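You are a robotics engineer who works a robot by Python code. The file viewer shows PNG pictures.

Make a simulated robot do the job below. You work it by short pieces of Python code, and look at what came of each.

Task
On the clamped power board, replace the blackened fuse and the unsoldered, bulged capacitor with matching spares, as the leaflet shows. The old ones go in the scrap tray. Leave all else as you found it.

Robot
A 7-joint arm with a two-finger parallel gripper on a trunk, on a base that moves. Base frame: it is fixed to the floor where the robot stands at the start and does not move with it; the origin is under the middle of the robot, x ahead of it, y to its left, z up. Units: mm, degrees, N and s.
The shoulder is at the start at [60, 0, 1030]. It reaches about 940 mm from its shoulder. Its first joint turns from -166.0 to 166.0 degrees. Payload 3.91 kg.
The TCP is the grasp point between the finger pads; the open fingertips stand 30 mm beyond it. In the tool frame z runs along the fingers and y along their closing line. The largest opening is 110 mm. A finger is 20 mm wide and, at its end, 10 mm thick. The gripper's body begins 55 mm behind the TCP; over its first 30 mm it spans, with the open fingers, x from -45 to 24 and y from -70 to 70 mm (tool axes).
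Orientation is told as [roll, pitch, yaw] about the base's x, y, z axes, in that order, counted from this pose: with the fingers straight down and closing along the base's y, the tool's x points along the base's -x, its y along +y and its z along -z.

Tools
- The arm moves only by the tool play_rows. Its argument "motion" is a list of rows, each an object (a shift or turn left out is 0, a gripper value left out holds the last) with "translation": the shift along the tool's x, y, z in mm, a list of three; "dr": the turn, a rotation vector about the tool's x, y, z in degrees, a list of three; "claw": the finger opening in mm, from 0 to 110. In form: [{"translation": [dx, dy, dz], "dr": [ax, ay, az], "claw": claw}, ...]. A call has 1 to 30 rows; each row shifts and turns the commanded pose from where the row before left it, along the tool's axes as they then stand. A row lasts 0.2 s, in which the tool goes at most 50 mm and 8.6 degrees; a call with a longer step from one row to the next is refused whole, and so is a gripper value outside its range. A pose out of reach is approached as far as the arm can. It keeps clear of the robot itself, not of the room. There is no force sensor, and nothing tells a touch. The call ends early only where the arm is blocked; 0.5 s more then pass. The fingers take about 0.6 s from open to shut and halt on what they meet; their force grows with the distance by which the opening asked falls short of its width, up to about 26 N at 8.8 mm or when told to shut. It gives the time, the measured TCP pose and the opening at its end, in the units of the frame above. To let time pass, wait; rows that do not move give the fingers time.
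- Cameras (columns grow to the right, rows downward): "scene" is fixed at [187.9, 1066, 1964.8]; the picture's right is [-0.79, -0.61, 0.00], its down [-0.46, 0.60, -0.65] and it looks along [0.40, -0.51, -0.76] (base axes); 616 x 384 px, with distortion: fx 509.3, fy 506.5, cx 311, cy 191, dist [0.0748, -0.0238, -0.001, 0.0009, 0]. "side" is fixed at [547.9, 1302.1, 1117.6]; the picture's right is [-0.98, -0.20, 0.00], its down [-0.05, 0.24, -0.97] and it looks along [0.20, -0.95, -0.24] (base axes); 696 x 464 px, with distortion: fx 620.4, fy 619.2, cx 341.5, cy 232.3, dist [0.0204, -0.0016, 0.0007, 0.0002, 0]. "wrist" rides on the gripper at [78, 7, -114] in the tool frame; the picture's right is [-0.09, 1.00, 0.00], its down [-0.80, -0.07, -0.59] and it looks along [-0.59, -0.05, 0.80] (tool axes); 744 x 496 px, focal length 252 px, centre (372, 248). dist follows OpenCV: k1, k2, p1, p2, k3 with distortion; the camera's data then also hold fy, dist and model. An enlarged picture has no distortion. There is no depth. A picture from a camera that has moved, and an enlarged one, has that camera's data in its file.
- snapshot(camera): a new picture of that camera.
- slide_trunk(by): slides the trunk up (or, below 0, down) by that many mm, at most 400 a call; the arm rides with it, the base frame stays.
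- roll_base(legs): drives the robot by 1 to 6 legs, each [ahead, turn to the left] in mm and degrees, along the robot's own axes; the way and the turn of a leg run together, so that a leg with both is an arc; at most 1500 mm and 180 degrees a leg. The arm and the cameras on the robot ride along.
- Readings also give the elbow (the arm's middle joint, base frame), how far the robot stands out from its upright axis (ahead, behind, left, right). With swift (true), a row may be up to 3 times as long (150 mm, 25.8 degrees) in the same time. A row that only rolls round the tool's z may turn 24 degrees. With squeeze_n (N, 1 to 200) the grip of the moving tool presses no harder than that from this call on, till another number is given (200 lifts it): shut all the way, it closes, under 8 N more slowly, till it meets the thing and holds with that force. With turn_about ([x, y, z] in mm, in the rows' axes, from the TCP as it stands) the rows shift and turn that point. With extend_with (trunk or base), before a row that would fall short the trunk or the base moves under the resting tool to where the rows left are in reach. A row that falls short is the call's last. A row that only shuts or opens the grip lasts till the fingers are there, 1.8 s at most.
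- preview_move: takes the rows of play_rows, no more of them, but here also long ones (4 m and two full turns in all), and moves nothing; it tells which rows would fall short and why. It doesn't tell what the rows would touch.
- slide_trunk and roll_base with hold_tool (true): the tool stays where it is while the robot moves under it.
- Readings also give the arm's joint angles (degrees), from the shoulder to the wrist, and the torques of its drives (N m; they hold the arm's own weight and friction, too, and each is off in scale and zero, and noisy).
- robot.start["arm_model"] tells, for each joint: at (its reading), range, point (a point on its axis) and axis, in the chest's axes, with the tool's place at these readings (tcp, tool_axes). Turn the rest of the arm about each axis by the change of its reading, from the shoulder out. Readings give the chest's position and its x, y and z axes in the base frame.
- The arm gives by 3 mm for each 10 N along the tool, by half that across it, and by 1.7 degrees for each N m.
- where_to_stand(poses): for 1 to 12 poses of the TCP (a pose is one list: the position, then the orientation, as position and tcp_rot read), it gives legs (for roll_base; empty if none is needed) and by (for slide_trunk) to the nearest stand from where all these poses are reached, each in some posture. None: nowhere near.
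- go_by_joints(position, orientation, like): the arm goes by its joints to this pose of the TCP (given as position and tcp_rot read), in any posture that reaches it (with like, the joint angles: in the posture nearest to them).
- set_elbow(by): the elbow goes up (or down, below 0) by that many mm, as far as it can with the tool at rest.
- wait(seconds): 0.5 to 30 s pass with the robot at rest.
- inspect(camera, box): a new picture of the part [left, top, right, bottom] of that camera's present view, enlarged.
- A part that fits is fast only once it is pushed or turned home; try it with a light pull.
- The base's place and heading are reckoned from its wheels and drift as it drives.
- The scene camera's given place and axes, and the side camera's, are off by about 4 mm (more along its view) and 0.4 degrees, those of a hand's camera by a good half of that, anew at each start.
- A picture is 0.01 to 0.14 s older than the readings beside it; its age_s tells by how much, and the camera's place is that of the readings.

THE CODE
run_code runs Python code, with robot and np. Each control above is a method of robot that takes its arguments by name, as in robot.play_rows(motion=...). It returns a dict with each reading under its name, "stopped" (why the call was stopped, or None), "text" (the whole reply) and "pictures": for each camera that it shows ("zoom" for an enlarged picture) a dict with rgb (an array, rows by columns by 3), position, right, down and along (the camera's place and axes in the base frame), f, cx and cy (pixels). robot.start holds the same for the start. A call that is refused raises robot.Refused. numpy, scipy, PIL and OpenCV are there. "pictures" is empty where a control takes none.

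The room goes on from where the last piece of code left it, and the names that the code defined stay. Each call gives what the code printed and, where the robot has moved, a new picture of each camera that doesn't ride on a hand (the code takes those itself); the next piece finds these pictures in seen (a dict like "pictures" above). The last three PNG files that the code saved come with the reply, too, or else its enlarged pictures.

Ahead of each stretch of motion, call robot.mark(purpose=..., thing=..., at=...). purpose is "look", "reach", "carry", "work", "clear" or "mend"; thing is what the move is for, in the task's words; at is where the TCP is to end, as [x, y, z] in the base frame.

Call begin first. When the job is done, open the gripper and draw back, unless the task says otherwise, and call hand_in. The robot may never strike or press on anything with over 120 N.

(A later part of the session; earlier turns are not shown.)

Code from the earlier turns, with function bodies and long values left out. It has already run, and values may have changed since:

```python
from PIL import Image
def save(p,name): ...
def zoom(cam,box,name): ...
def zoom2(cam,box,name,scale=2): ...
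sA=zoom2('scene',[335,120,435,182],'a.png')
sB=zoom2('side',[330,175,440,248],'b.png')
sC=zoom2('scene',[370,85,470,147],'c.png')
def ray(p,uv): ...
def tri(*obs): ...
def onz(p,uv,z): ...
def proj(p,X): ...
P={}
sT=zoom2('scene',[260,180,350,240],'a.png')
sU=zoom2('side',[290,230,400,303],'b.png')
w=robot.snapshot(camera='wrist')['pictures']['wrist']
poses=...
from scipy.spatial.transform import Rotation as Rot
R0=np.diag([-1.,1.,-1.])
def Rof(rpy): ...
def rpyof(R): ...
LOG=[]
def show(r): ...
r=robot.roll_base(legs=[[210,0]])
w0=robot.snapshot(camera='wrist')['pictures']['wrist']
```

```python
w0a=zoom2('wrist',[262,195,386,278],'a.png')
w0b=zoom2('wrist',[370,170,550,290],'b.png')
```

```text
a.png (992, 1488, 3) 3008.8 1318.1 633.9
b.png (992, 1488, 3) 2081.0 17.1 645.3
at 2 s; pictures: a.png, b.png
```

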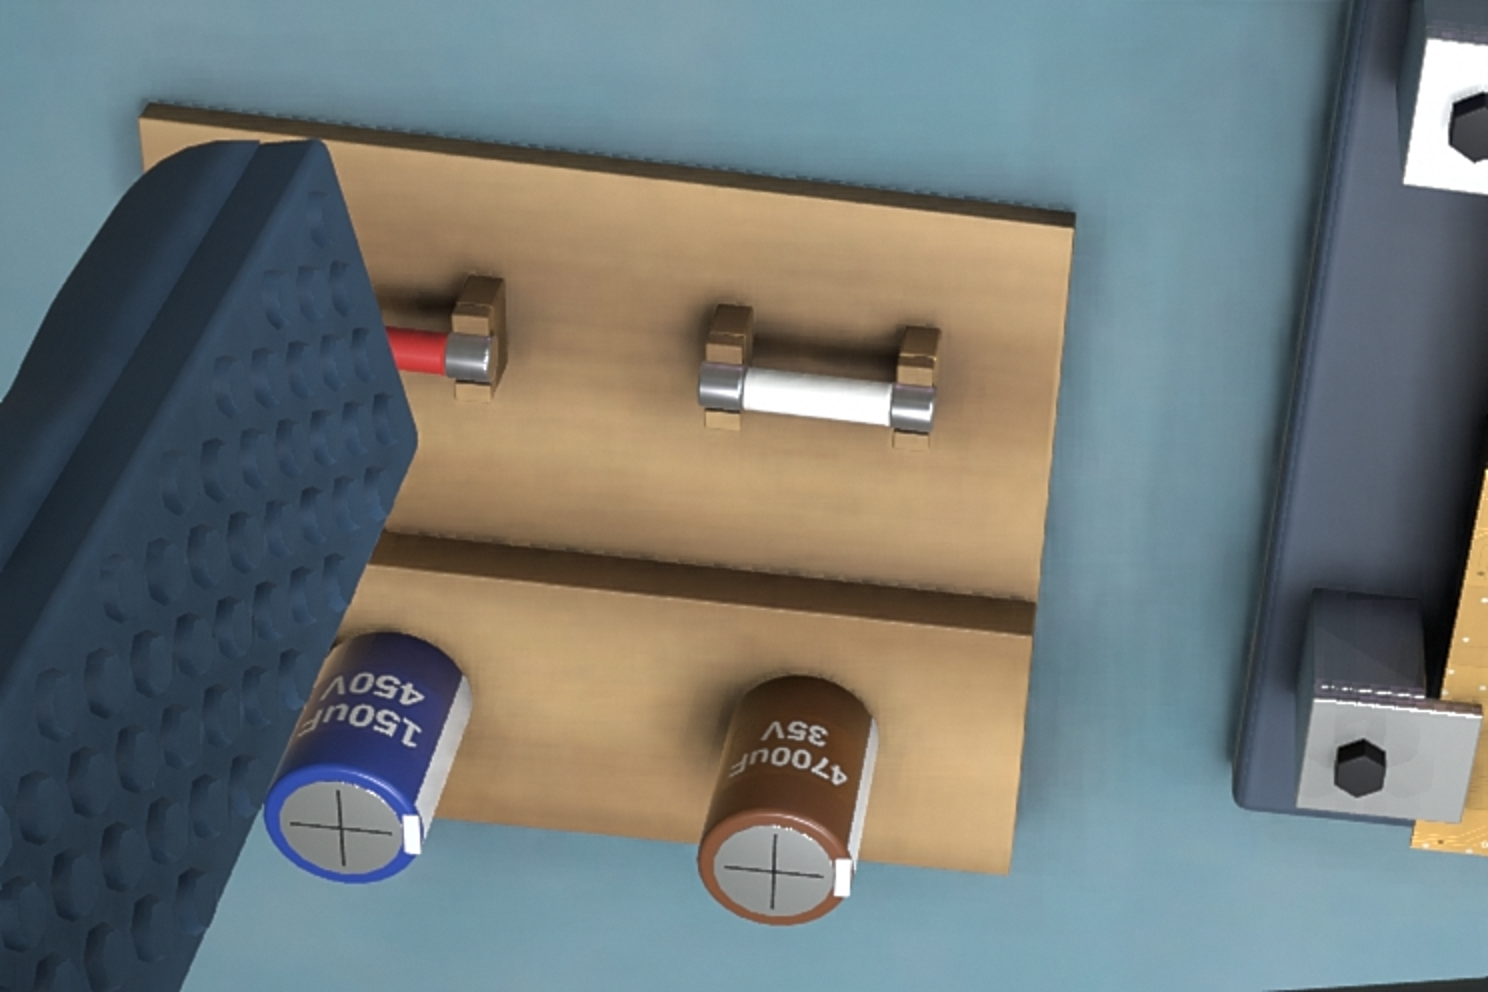

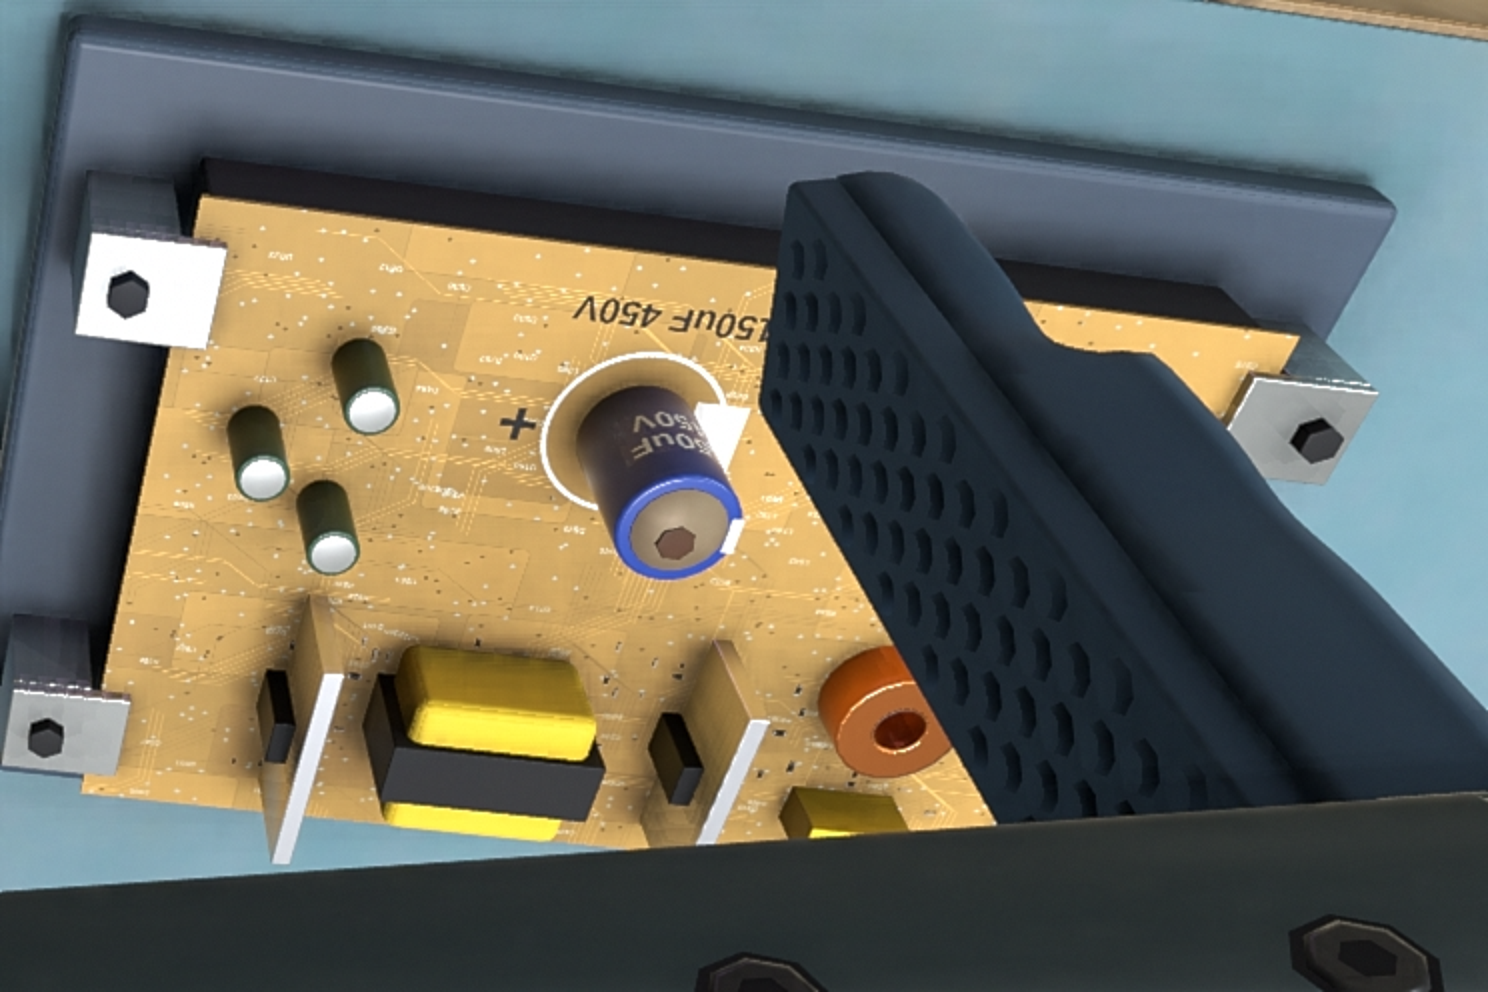

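```python
CUR={'p':np.array(r['position'],float),'R':Rof(r['tcp_rot']),'w':r['width']}
def upd(r):
    CUR['p']=np.array(r['position'],float);CUR['R']=Rof(r['tcp_rot']);CUR['w']=r['width']
def rows_from(poses,p0=None,Rs=None):
    p=CUR['p'].copy() if p0 is None else np.array(p0,float);R=CUR['R'].copy() if Rs is None else Rs;rows=[]
    for q,Q,c in poses:
        row={'translation':[round(float(v),3) for v in R.T@(q-p)],'dr':[round(float(v),4) for v in Rot.from_matrix(R.T@Q).as_rotvec(degrees=True)]}
        if c is not None: row['claw']=round(float(c),2)
        rows.append(row);p,R=np.array(q,float),Q
    return rows
def ease(n,a=0.3):
    t=(np.arange(n)+0.5)/n
    v=np.minimum(1,np.minimum(t,1-t)/a) if a>0 else np.ones(n)
    return np.cumsum(v)/v.sum()
def path(way,Rt=None,n=8,claw=None,claw_span=(0,1),rad=0,a=0.3,rot_span=(0,1)):
    # way: list of waypoints after the current pose; corners rounded by rad
    W=[CUR['p'].copy()]+[np.array(x,float) for x in way]
    pts=[W[0]]
    for i in range(1,len(W)-1):
        d0=W[i]-W[i-1];d1=W[i+1]-W[i];l0=np.linalg.norm(d0);l1=np.linalg.norm(d1)
        rr=rad[i-1] if hasattr(rad,'__len__') else rad
        A=W[i]-d0/l0*min(rr,l0*0.999);B=W[i]+d1/l1*min(rr,l1/2 if i<len(W)-2 else l1*0.999)
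        for t in np.linspace(0,1,12): pts.append((1-t)**2*A+2*t*(1-t)*W[i]+t*t*B)
    pts.append(W[-1]);pts=np.array(pts)
    s=np.r_[0,np.cumsum(np.linalg.norm(np.diff(pts,axis=0),axis=1)+1e-9)]
    Rt=CUR['R'] if Rt is None else Rt
    rv=Rot.from_matrix(CUR['R'].T@Rt).as_rotvec();out=[]
    for u in ease(n,a):
        q=np.array([np.interp(u*s[-1],s,pts[:,k]) for k in range(3)])
        c=None
        if claw is not None:
            f=np.clip((u-claw_span[0])/(claw_span[1]-claw_span[0]),0,1)
            c=None if f<=0 else min(110,CUR['w']+(claw-CUR['w'])*f)
        ur=np.clip((u-rot_span[0])/(rot_span[1]-rot_span[0]),0,1)
        out.append((q,CUR['R']@Rot.from_rotvec(rv*ur).as_matrix(),c))
    return out
def play(poses,**kw):
    rows=rows_from(poses)
    r=robot.play_rows(motion=rows,**kw);show(r);upd(r);return r
def steps(poses):
    rows=rows_from(poses)
    print('steps',[round(float(np.linalg.norm(x['translation'])),1) for x in rows],[round(float(np.linalg.norm(x['dr'])),1) for x in rows],[x.get('claw') for x in rows])
    return rows
w0pose=(CUR['p'].copy(),CUR['R'].copy())
g4=zoom2('side',[405,55,521,132],'a.png'); g5=zoom2('scene',[410,55,513,119],'b.png')
for k,uv in dict(bolt3=(128,296),bolt1=(1320,441),oldcap=(675,544),cornerR=(202,195),cornerF=(1299,336)).items():
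    print(k,P[k],onz(w0b,uv,P[k][2]))
print('newcap',P['newcap'],onz(w0a,(341,828),P['newcap'][2]))
print('brown',P['brown'],onz(w0a,(774,871),P['brown'][2]))
print('fuse',onz(sA,(505,455),850))
YAW=77.14
ps=path([[700,82,935]],Rof([0,0,YAW]),n=13,claw=30,claw_span=(0,0.8),a=0.25)
print(robot.preview_move(motion=steps(ps))['text'])
```

```text
a.png (920, 1392, 3) 7395.2 -748.5 2115.3
b.png (770, 1232, 3) 6110.2 -1167.5 1626.1
bolt3 [656.3203 -79.493  845.9044] [654.1061 -91.2897 845.9044]
bolt1 [704.861  132.9182 845.9507] [701.5037 118.3009 845.9507]
oldcap [696.0309   9.9147 874.5722] [693.5886  -2.9518 874.5722]
cornerR [641.8948 -66.1751 839.0366] [639.9671 -77.7243 839.0366]
cornerF [685.9965 127.0606 838.9107] [683.8035 113.322  838.9107]
newcap [ 745.7421 -240.8358  850.5371] [ 743.4128 -252.2418  850.5371]
brown [ 758.6496 -182.7343  850.537 ] [ 756.3369 -194.8355  850.537 ]
fuse [697.5937  82.5742 850.    ]
steps [4.0, 12.0, 20.0, 26.1, 26.1, 26.1, 26.1, 26.1, 26.1, 26.1, 20.0, 12.0, 4.0] [1.2, 3.6, 6.1, 7.9, 7.9, 7.9, 7.9, 7.9, 7.9, 7.9, 6.1, 3.6, 1.2] [108.52, 103.79, 95.91, 85.66, 75.41, 65.16, 54.91, 44.66, 34.41, 30.0, 30.0, 30.0, 30.0]
every row is in reach
at 2 s; pictures: scene, side, a.png, b.png
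```

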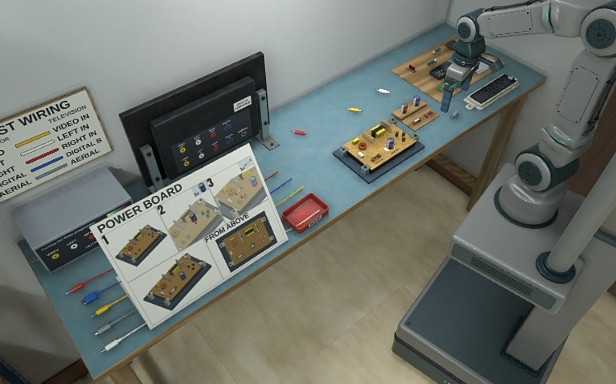

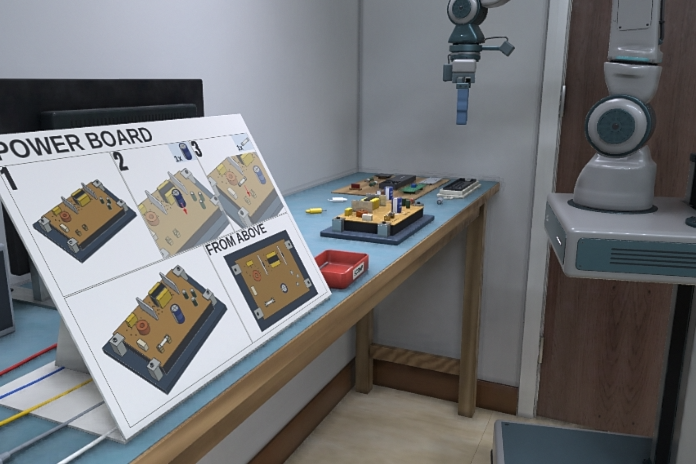

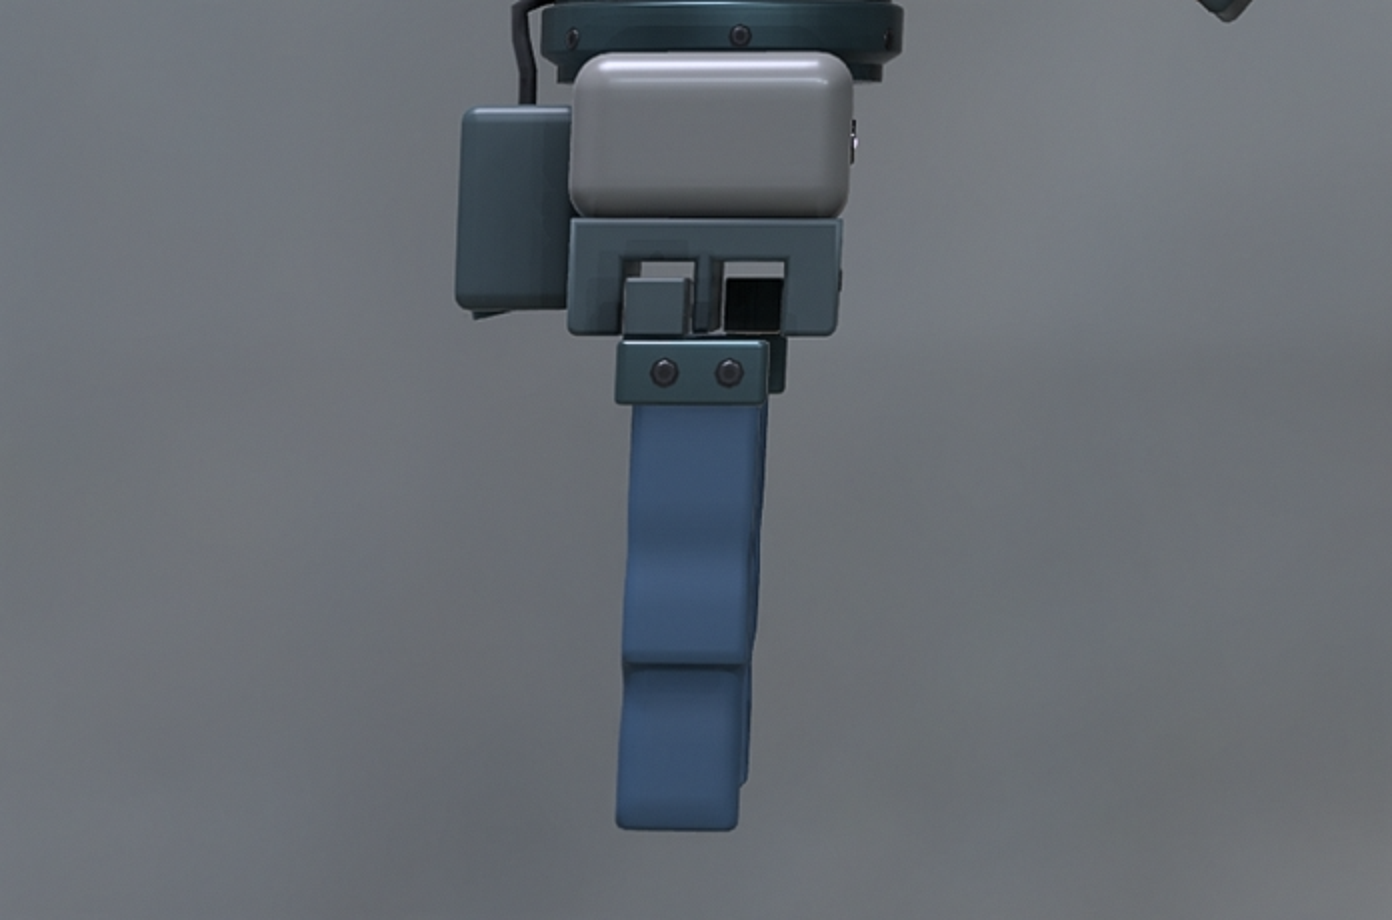

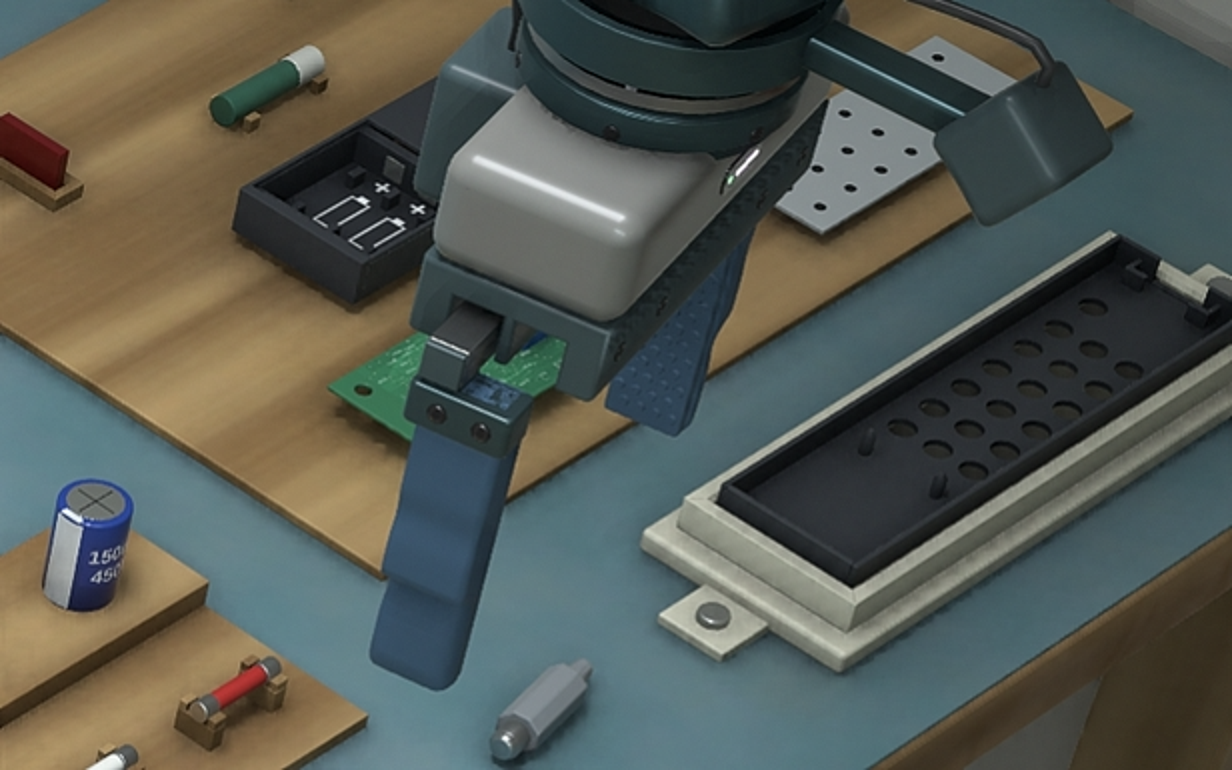

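```python
robot.mark(purpose='reach',thing='blackened fuse',at=[696,71,925])
ps=path([[696,71,925]],Rof([0,0,YAW]),n=13,claw=26,claw_span=(0,0.8),a=0.25)
r=play(ps)
w1pose=(CUR['p'].copy(),CUR['R'].copy())
w1=robot.snapshot(camera='wrist')['pictures']['wrist'];save(w1,'a.png')
u=proj(w1,[696,71,847]);print(u)
w1a=zoom2('wrist',[int(u[0]-62),int(u[1]-41),int(u[0]+62),int(u[1]+42)],'b.png')
w1b=zoom2('wrist',[230,0,560,260],'c.png')
```

```text
{'time': 4.8, 'position': [694.7, 71.2, 927.3], 'tcp_rot': [-0.1, -0.2, 77.0], 'width': 26.1, 'stopped': None, 'joint angles': [4.9, 22.3, 17.2, 117.0, -9.4, 41.8, -58.9], 'joint torques': [0.29, -15.73, 0.42, -6.03, -0.02, -0.06, 0.07], 'chest position': [206.1, -2.0, 1029.2], 'robot x, y, heading': [201.8, -3.0, 0.1]}
[370.3448 180.743 ]
b.png (992, 1488, 3) 3008.8 768.5 1303.3
c.png (992, 1488, 3) 960.4 656.7 946.7
at 5 s; pictures: scene, side, a.png, b.png, c.png
```

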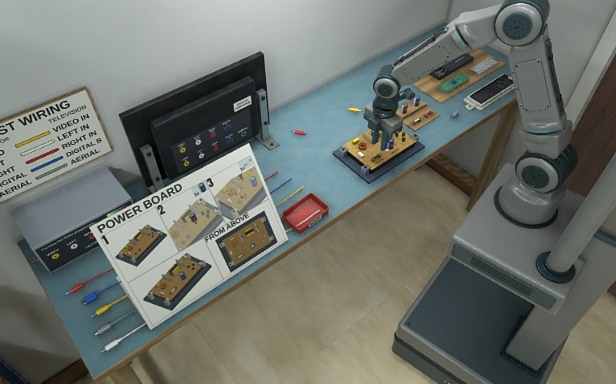

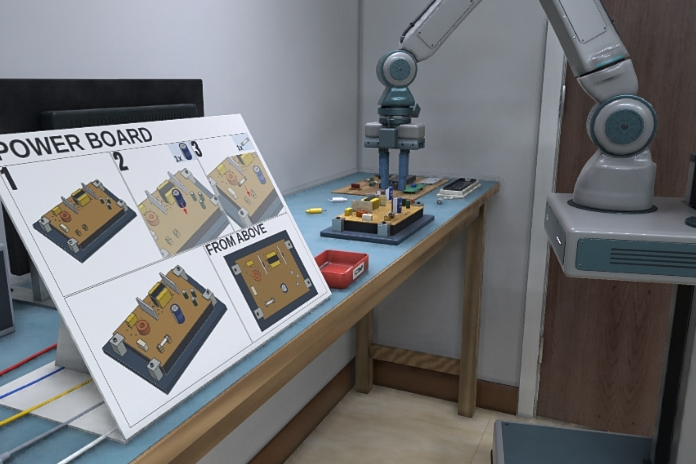

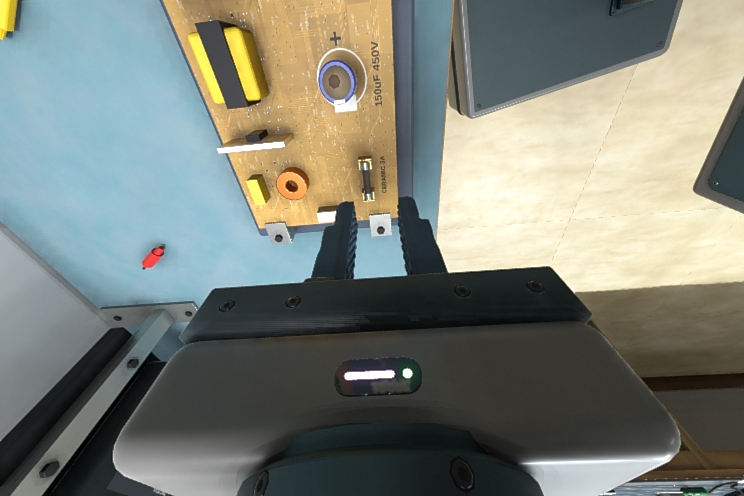

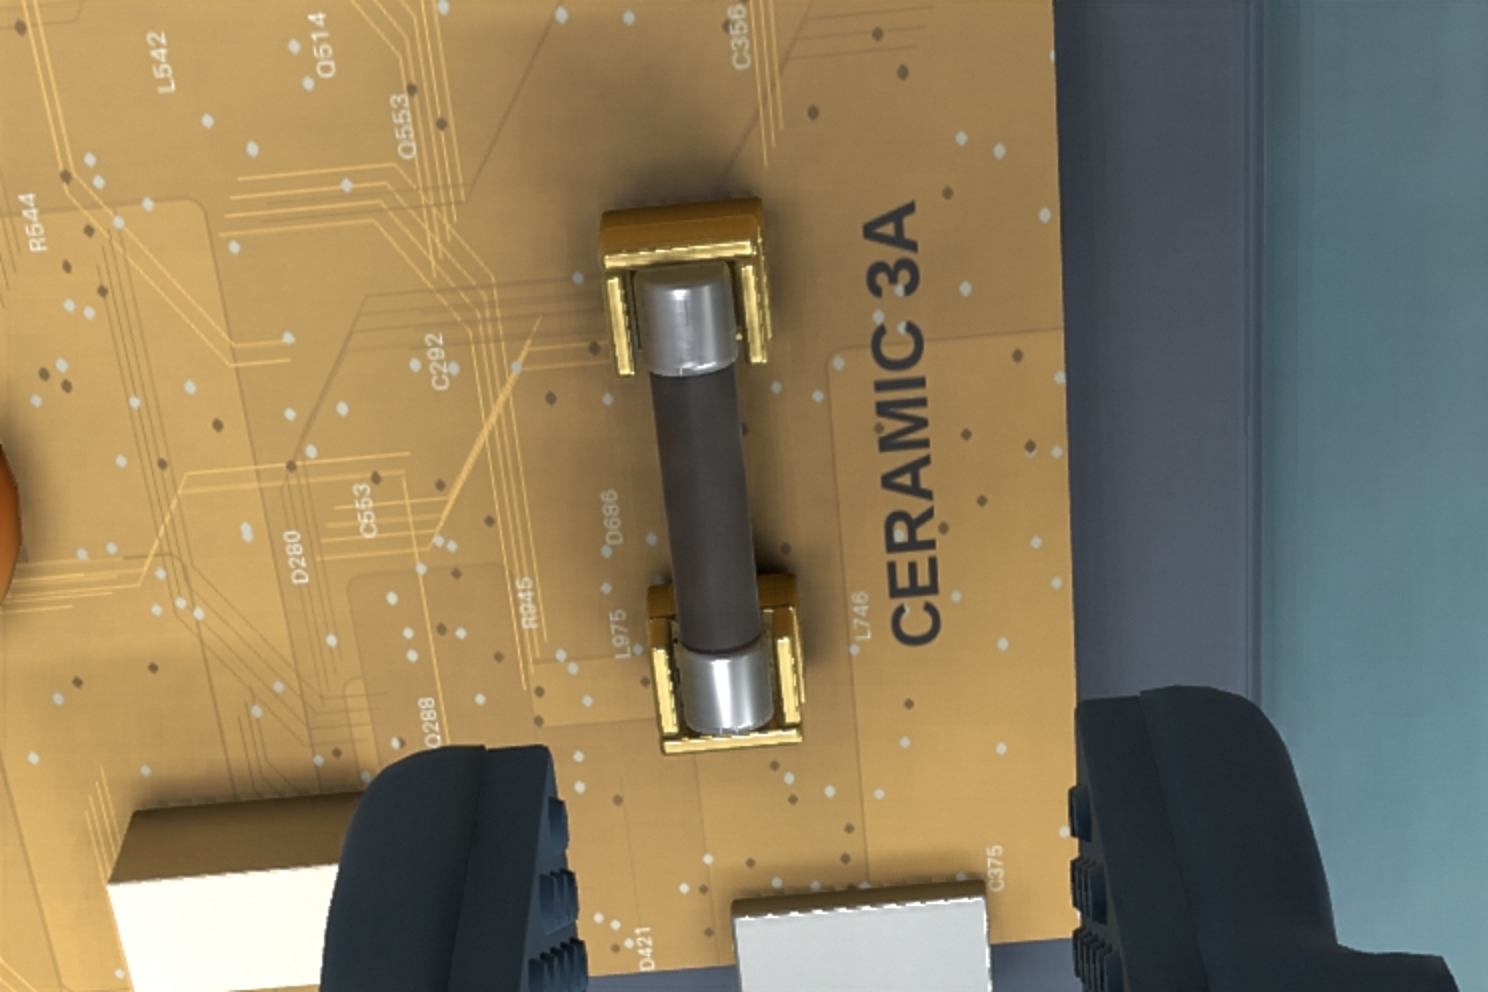

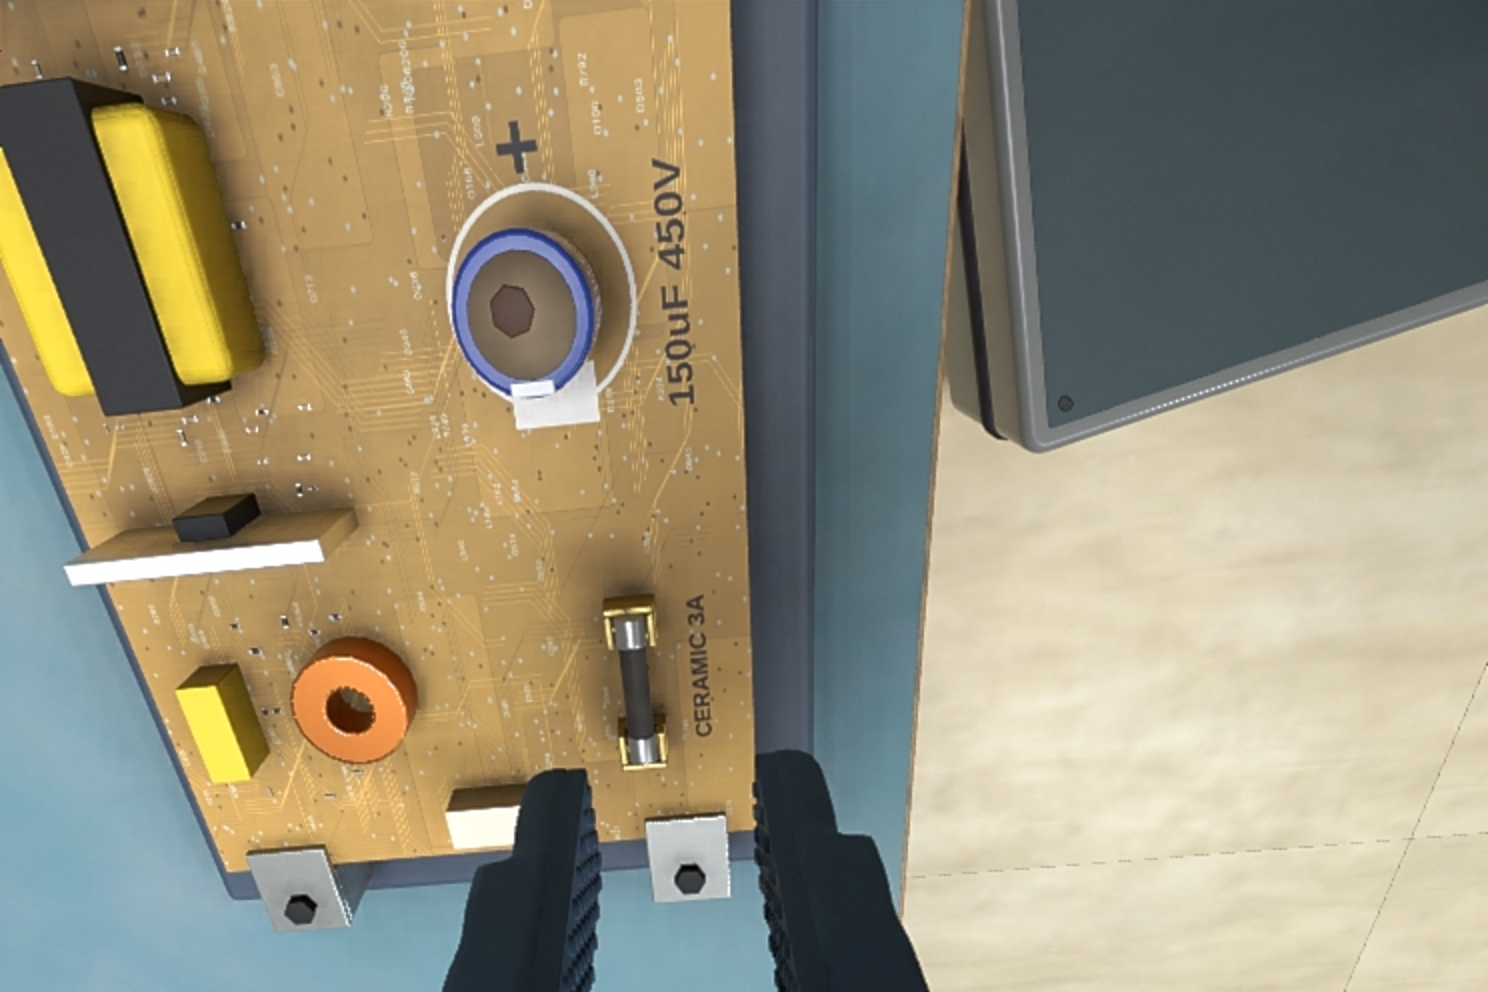

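```python
h1s=zoom2('side',[335,155,451,232],'a.png')
h1c=zoom2('scene',[330,112,433,176],'b.png')
w1c=zoom2('wrist',[314,185,438,268],'c.png')
print({k:v for k,v in w1.items() if k!='rgb'})
for pic,(p,R) in [(w0,w0pose),(w1,w1pose)]:
    print(R.T@(np.array(pic['position'])-p), R.T@np.array([pic['right'],pic['down'],pic['along']]).T)
```

```text
a.png (920, 1392, 3) 7395.2 82.9 923.7
b.png (770, 1232, 3) 6110.2 -225.5 950.5
c.png (992, 1488, 3) 3008.8 696.7 753.5
{'position': array([ 670.5,   -2.4, 1040.8]), 'right': array([-0.9507,  0.3101, -0.0008]), 'down': array([0.2478, 0.7614, 0.5991]), 'along': array([ 0.1863,  0.5693, -0.8007]), 'f': 251.7, 'cx': 372.0, 'cy': 248.0, 'age_s': 0.128}
[  77.7006    7.2    -114.8646] [[-0.0893 -0.8001 -0.5932]
 [ 0.996  -0.0717 -0.0532]
 [ 0.     -0.5956  0.8033]]
[  76.7608    6.8248 -113.7807] [[-0.0883 -0.7997 -0.5938]
 [ 0.9961 -0.0712 -0.0521]
 [-0.0006 -0.5962  0.8029]]
at 5 s; pictures: a.png, b.png, c.png
```

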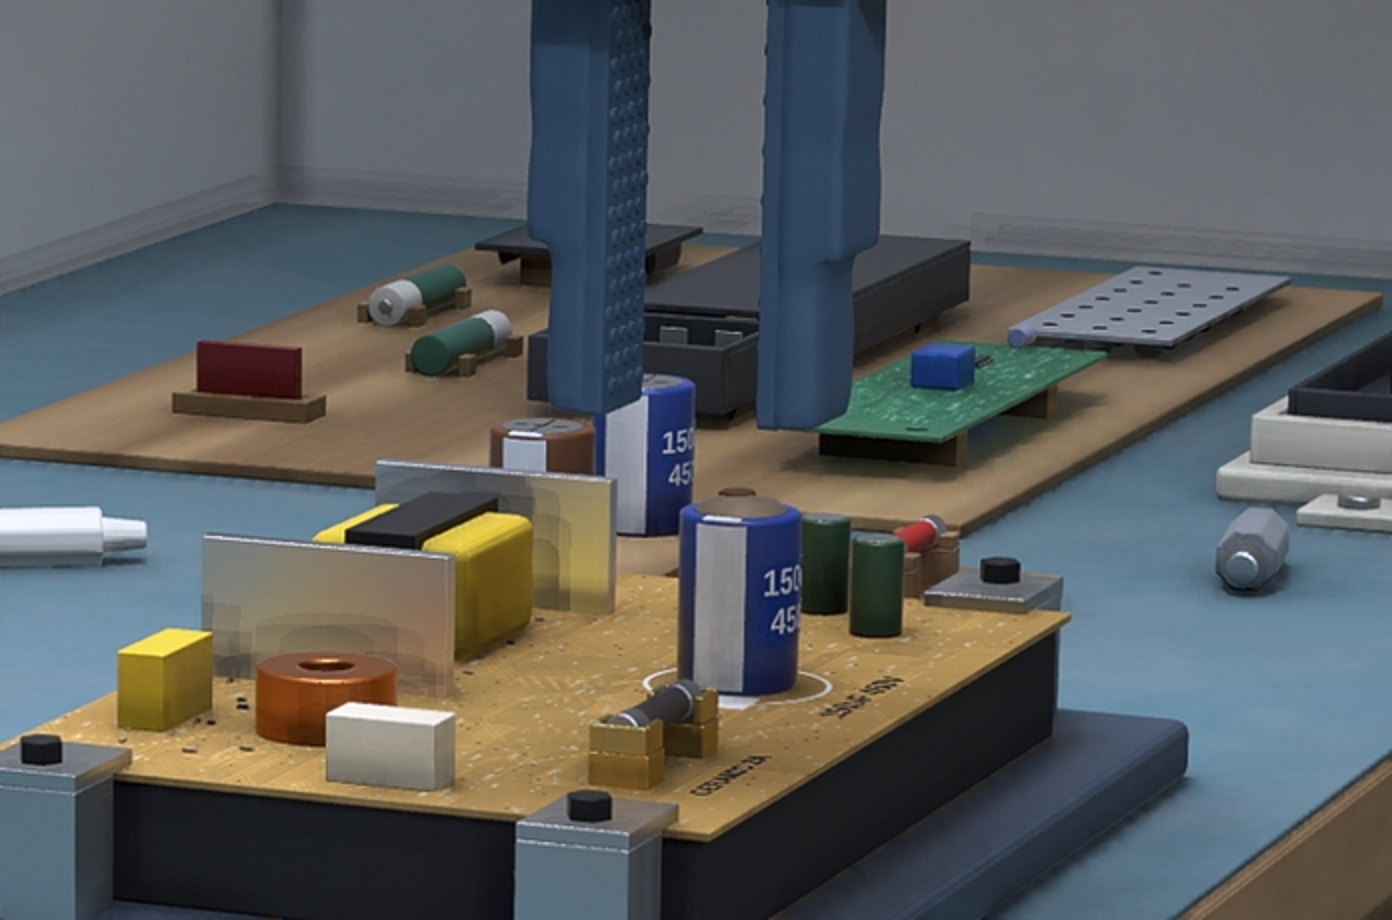

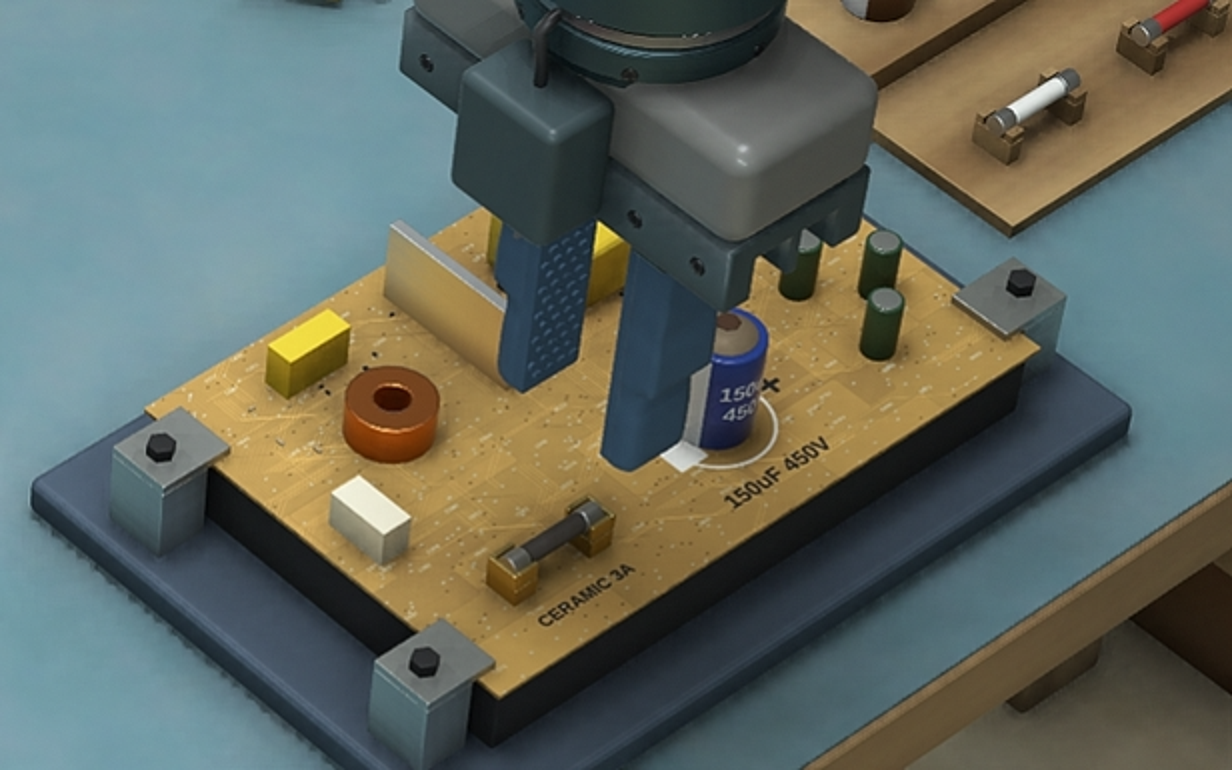

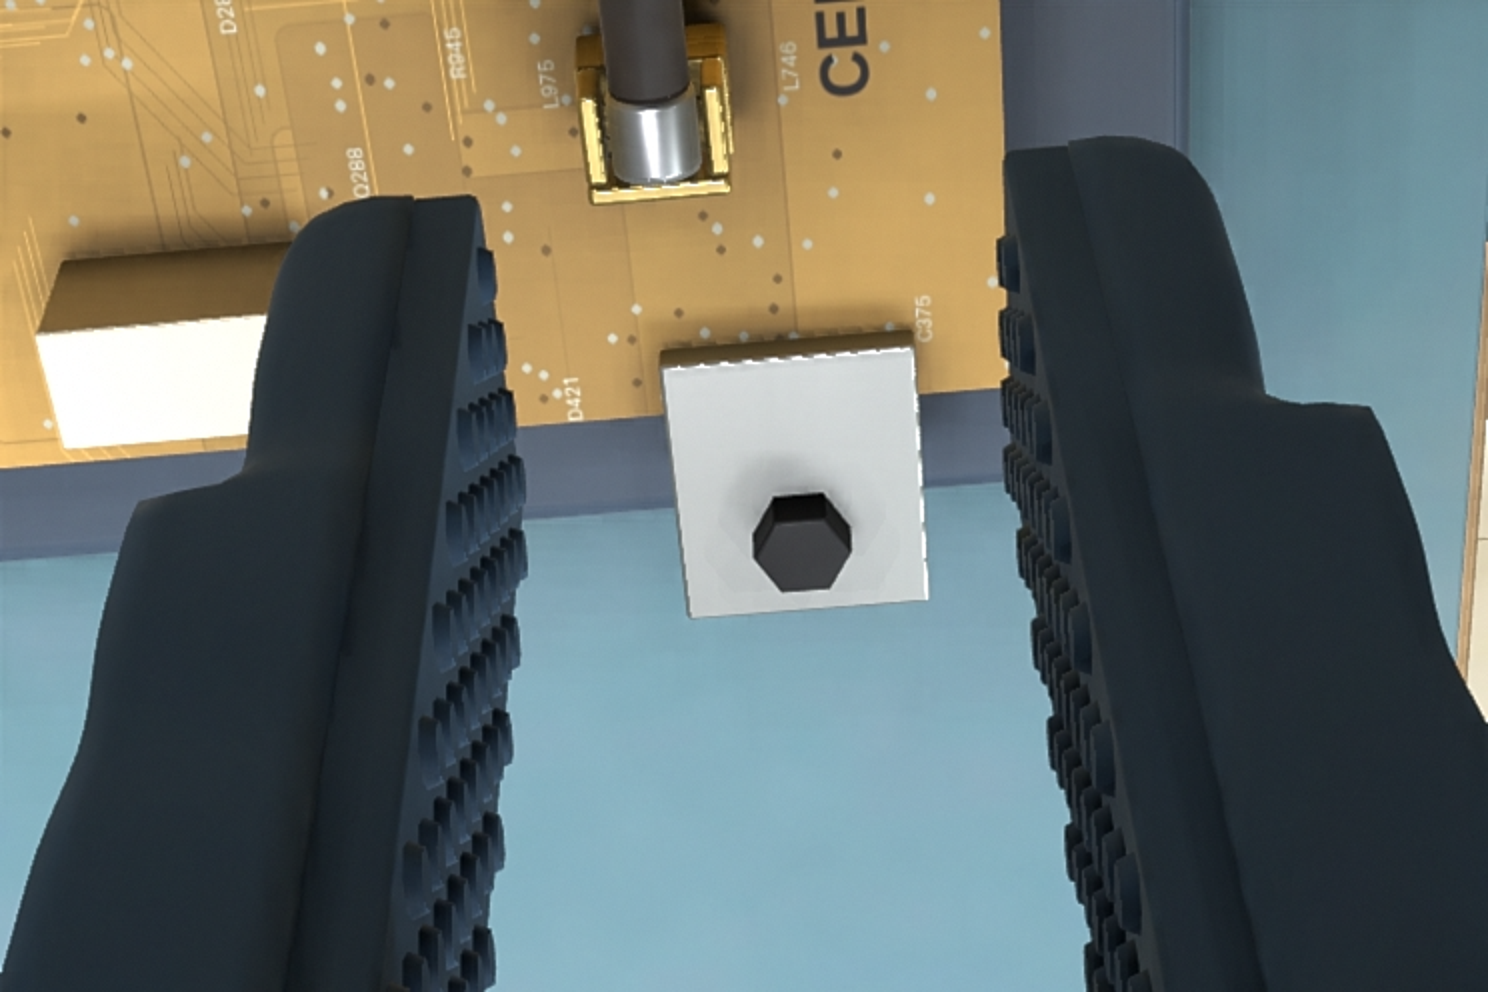

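```python
from scipy.optimize import least_squares
print(w['position'],w0['position'],w1['position'])
def cam_of(p): 
    Rc=np.array([p['right'],p['down'],p['along']],float).T
    U,_,Vt=np.linalg.svd(Rc);return np.array(p['position'],float),U@Vt
MT=np.array([77.3,6.9,-114.1]);MR=w0pose[1].T@cam_of(w0)[1]*0.5+w1pose[1].T@cam_of(w1)[1]*0.5
U,_,Vt=np.linalg.svd(MR);MR=U@Vt
def tool_from_cam(p):
    c,Rc=cam_of(p);R=Rc@MR.T;return c-R@MT,R
for p in (w,w0,w1):
    a,b=tool_from_cam(p);print(a,rpyof(b))
OBS=[] # (name, view, pic, uv, sigma_px)
def add(view,pic,d,s=1.5):
    for k,uv in d.items(): OBS.append((k,view,pic,np.array(uv,float),s))
add('scene',sA,dict(bolt1=(375,579),bolt2=(104,358),bolt3=(990,188),oldcap=(688,232),cF=(451,620),cR=(1009,260),plus=(732,297),hs1a=(346,130),hs1b=(474,225),cL=(87,322),wb1=(278,408),wb2=(305,391),g1=(851,208),g2=(849,150),g3=(767,148),cl1a=(446,583),cl1b=(394,538)))
add('side',sB,dict(bolt1=(684,589),bolt2=(107,529),bolt3=(1117,342),oldcap=(840,266),cF=(808,630),cR=(1190,397),hs1a=(279,311),hs1b=(540,332),newcap=(741,150),brown=(635,197),wb1=(407,502),wb2=(426,488),g1=(987,316),cl1a=(777,596)))
add('scene',sC,dict(newcap=(579,151),brown=(430,241),bolt4=(287,423),cardF=(553,569),cardR=(860,375),blkF=(388,420)))
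add('w0',w0b,dict(bolt3=(128,296),bolt1=(1320,441),oldcap=(675,544),cR=(202,195),cF=(1299,336),plus=(518,423),bolt4=(45,739),g1=(371,410),g2=(263,478),g3=(332,552),cl1a=(1251,377)),1.2)
add('w0',w0a,dict(newcap=(341,828),brown=(774,871),bolt4=(1359,771),cardF=(1075,227),cardR=(140,118),blkF=(1032,635)),1.5)
add('w1',w1b,dict(oldcap=(512,311),plus=(516,146),bolt2=(300,911),cL=(229,871)),1.0)
add('w1',w1c,dict(bolt1=(803,553),cl1a=(914,347),cl1b=(662,367),wb1=(64,448),wb2=(38,334)),2)
VIEW={'w0':cam_of(w0),'w1':cam_of(w1)}
def bundle(verbose=True,sig_t=0.25,sig_r=0.03):
    names=sorted({o[0] for o in OBS if sum(1 for q in OBS if q[0]==o[0])>1});views=list(VIEW)
    X0=np.array([tri(*[(o[2],o[3]) for o in OBS if o[0]==n])[0] for n in names])
    nv=len(views)
    def unpack(x):
        cams={}
        for i,(k,pic) in enumerate((('scene',sA),('side',sB))):
            c,Rc=cam_of(pic);cams[k]=(c+x[6*i:6*i+3],Rc@Rot.from_rotvec(x[6*i+3:6*i+6],degrees=True).as_matrix())
        for j,k in enumerate(views):
            c,Rc=VIEW[k];d=x[18+6*j:24+6*j]
            cams[k]=(c+Rc@MR.T@x[12:15]+d[:3],Rot.from_rotvec(d[3:],degrees=True).as_matrix()@Rc@Rot.from_rotvec(x[15:18],degrees=True).as_matrix())
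        return cams,dict(zip(names,x[18+6*nv:].reshape(-1,3)))
    def res(x,lab=False):
        cams,X=unpack(x);out=[];L=[]
        for n,v,p,uv,s in OBS:
            if n not in X: continue
            c,Rc=cams[v];q=Rc.T@(X[n]-c)
            e=np.array([p['cx']+p['f']*q[0]/q[2],p['cy']+p['f']*q[1]/q[2]])-uv
            out+=list(e/s);L.append((n,v,e))
        if lab: return L
        pr=np.r_[[6]*3,[.4]*3,[6]*3,[.4]*3,[1.5]*3,[.2]*3,([sig_t]*3+[sig_r]*3)*nv]
        return np.r_[out,x[:18+6*nv]/pr]
    sol=least_squares(res,np.r_[np.zeros(18+6*nv),X0.ravel()],loss='soft_l1',x_scale='jac')
    cams,X=unpack(sol.x)
    if verbose:
        sd=np.sqrt(np.diag(np.linalg.inv(sol.jac.T@sol.jac)))
        print('scene',sol.x[:6],'side',sol.x[6:12]);print('mount',sol.x[12:18],'sd',sd[12:18])
        for j,k in enumerate(views): print(k,sol.x[18+6*j:24+6*j])
        for n in names: print(n,X[n].round(2))
        print([(n,v,e.round(1)) for n,v,e in res(sol.x,True) if np.abs(e).max()>2.5])
    return cams,X,sol.x
CAMS,X,SOL=bundle()
def fix(p,v):
    q=dict(p);c,Rc=CAMS[v];q['position']=c;q['right'],q['down'],q['along']=Rc.T;return q
```

```text
[ 285.2  -94.3 1165.4] [ 490.8  -95.5 1165.4] [ 670.5   -2.4 1040.8]
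[ 362.2609 -101.0359 1051.1286] [0.0805 0.1201 0.0028]
[ 567.8551 -102.4756 1051.1391] [-0.0177  0.121  -0.03  ]
[694.8319  71.7707 927.0091] [-0.0824 -0.221  77.03  ]
scene [-1.5052 -2.3871 -3.8574  0.2146  0.0876 -0.0405] side [-3.6098 -0.1202 -3.9645 -0.0488  0.1015 -0.3014]
mount [ 1.6812 -1.2411 -0.4209  0.166   0.0384  0.1093] sd [1.0154 1.0883 1.5524 0.1834 0.1415 0.1467]
w0 [-0.031   0.0132  0.0297  0.0053  0.0029  0.002 ]
w1 [ 0.0391 -0.0091 -0.0182 -0.0004 -0.003  -0.0033]
blkF [ 744.37 -161.28  811.95]
bolt1 [703.5  121.67 840.06]
bolt2 [800.54  99.07 839.82]
bolt3 [654.39 -91.97 840.52]
bolt4 [ 751.76 -114.38  839.54]
brown [ 758.08 -197.39  844.6 ]
cF [684.6  116.19 833.39]
cL [815.11  85.71 833.62]
cR [639.87 -78.17 833.82]
cardF [ 683.11 -147.01  802.61]
cardR [ 655.76 -268.68  802.25]
cl1a [690.59 108.38 836.58]
cl1b [709.48 104.07 836.59]
g1 [674.11 -51.62 852.05]
g2 [686.07 -70.48 851.97]
g3 [703.18 -58.32 851.73]
hs1a [789.46   9.58 859.25]
hs1b [742.86  19.9  859.8 ]
newcap [ 744.88 -255.73  844.67]
oldcap [694.75  -2.08 869.23]
plus [689.66 -22.39 834.29]
wb1 [752.88  91.95 845.34]
wb2 [750.73  82.55 845.42]
[('wb2', 'side', array([3.1, 1.2])), ('cl1a', 'w0', array([ 2.9, -0.6]))]
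at 5 s; pictures: none, as the robot has not moved
```

```python
from PIL import ImageDraw
def crop(p,c,h=50,s=6,gain=1.0,marks=()):
    x0,y0=int(c[0]-h),int(c[1]-h)
    im=Image.fromarray(np.clip(np.asarray(p['rgb']).astype(float)*gain,0,255).astype(np.uint8)).crop((x0,y0,x0+2*h,y0+2*h)).resize((2*h*s,2*h*s),Image.BICUBIC)
    d=ImageDraw.Draw(im)
    st=10 if h<=60 else 20 if h<=120 else 50
    for x in range((x0//st+1)*st,x0+2*h,st):
        X_=(x-x0+0.5)*s;d.line([(X_,0),(X_,8)],fill=(255,255,0));d.text((X_-10,9),str(x),fill=(255,255,0))
    for y in range((y0//st+1)*st,y0+2*h,st):
        Y_=(y-y0+0.5)*s;d.line([(0,Y_),(8,Y_)],fill=(255,255,0));d.text((10,Y_-5),str(y),fill=(255,255,0))
    for m in marks:
        X_,Y_=(m[0]-x0+.5)*s,(m[1]-y0+.5)*s;d.line([(X_-4,Y_),(X_+4,Y_)],fill=(255,0,0));d.line([(X_,Y_-4),(X_,Y_+4)],fill=(255,0,0))
    return im
def sheet(ims,name,cols=3):
    W_=max(i.width for i in ims);H_=max(i.height for i in ims);rows=(len(ims)+cols-1)//cols
    o=Image.new('RGB',(W_*cols,H_*rows))
    for k,i in enumerate(ims): o.paste(i,(W_*(k%cols),H_*(k//cols)))
    o.save(name)
def toolcam(p,sol=None):
    sol=SOL if sol is None else sol
    q=dict(p);q['position']=MT+sol[12:15];Rc=MR@Rot.from_rotvec(sol[15:18],degrees=True).as_matrix();q['right'],q['down'],q['along']=Rc.T;return q
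def tip(p,y): return [proj(toolcam(p),[x,y,30]) for x in(10,-10)]
sheet([crop(w0a,(322,150),40,6,1.8,tip(w0a,-55)),crop(w0a,(410,440),40,6,1.8,tip(w0a,-55)),crop(w1c,(474,205),40,6,1.8,tip(w1c,-13)),crop(w0b,(795,190),40,6,1.8,tip(w0b,55)),crop(w0b,(765,400),40,6,1.8,tip(w0b,55)),crop(w1c,(1008,160),40,6,1.8,tip(w1c,13))],'a.png')
W1a=fix(w1a,'w1')
ey=X['cF']-X['cR'];ey[2]=0;ey/=np.linalg.norm(ey);ex=np.array([ey[1],-ey[0],0]);print(np.degrees(np.arctan2(ey[1],ey[0])))
zb=833.7
def B(v): v=np.array(v)-np.array([X['cF'][0],X['cF'][1],zb]);return np.array([v@ex,v@ey,v[2]]).round(2)
for n,uv in dict(n_outL=(605,256),n_outR=(762,241),n_inL=(617,376),n_inR=(767,362),f_inL=(652,650),f_inR=(792,637),f_outL=(664,753),f_outR=(802,741)).items(): print(n,B(onz(W1a,uv,zb+10.8)))
sheet([crop(w1a,(688,290),110,3),crop(w1a,(728,665),110,3)],'b.png',2)
```

```text
77.04068960293026
n_outL [ 30.08 -59.79  10.8 ]
n_outR [ 19.87 -59.83  10.8 ]
n_inL [ 30.25 -51.9   10.8 ]
n_inR [ 20.27 -51.94  10.8 ]
f_inL [ 30.15 -32.33  10.8 ]
f_inR [ 20.28 -32.41  10.8 ]
f_outL [ 30.19 -24.37  10.8 ]
f_outR [ 20.25 -24.42  10.8 ]
at 5 s; pictures: a.png, b.png
```

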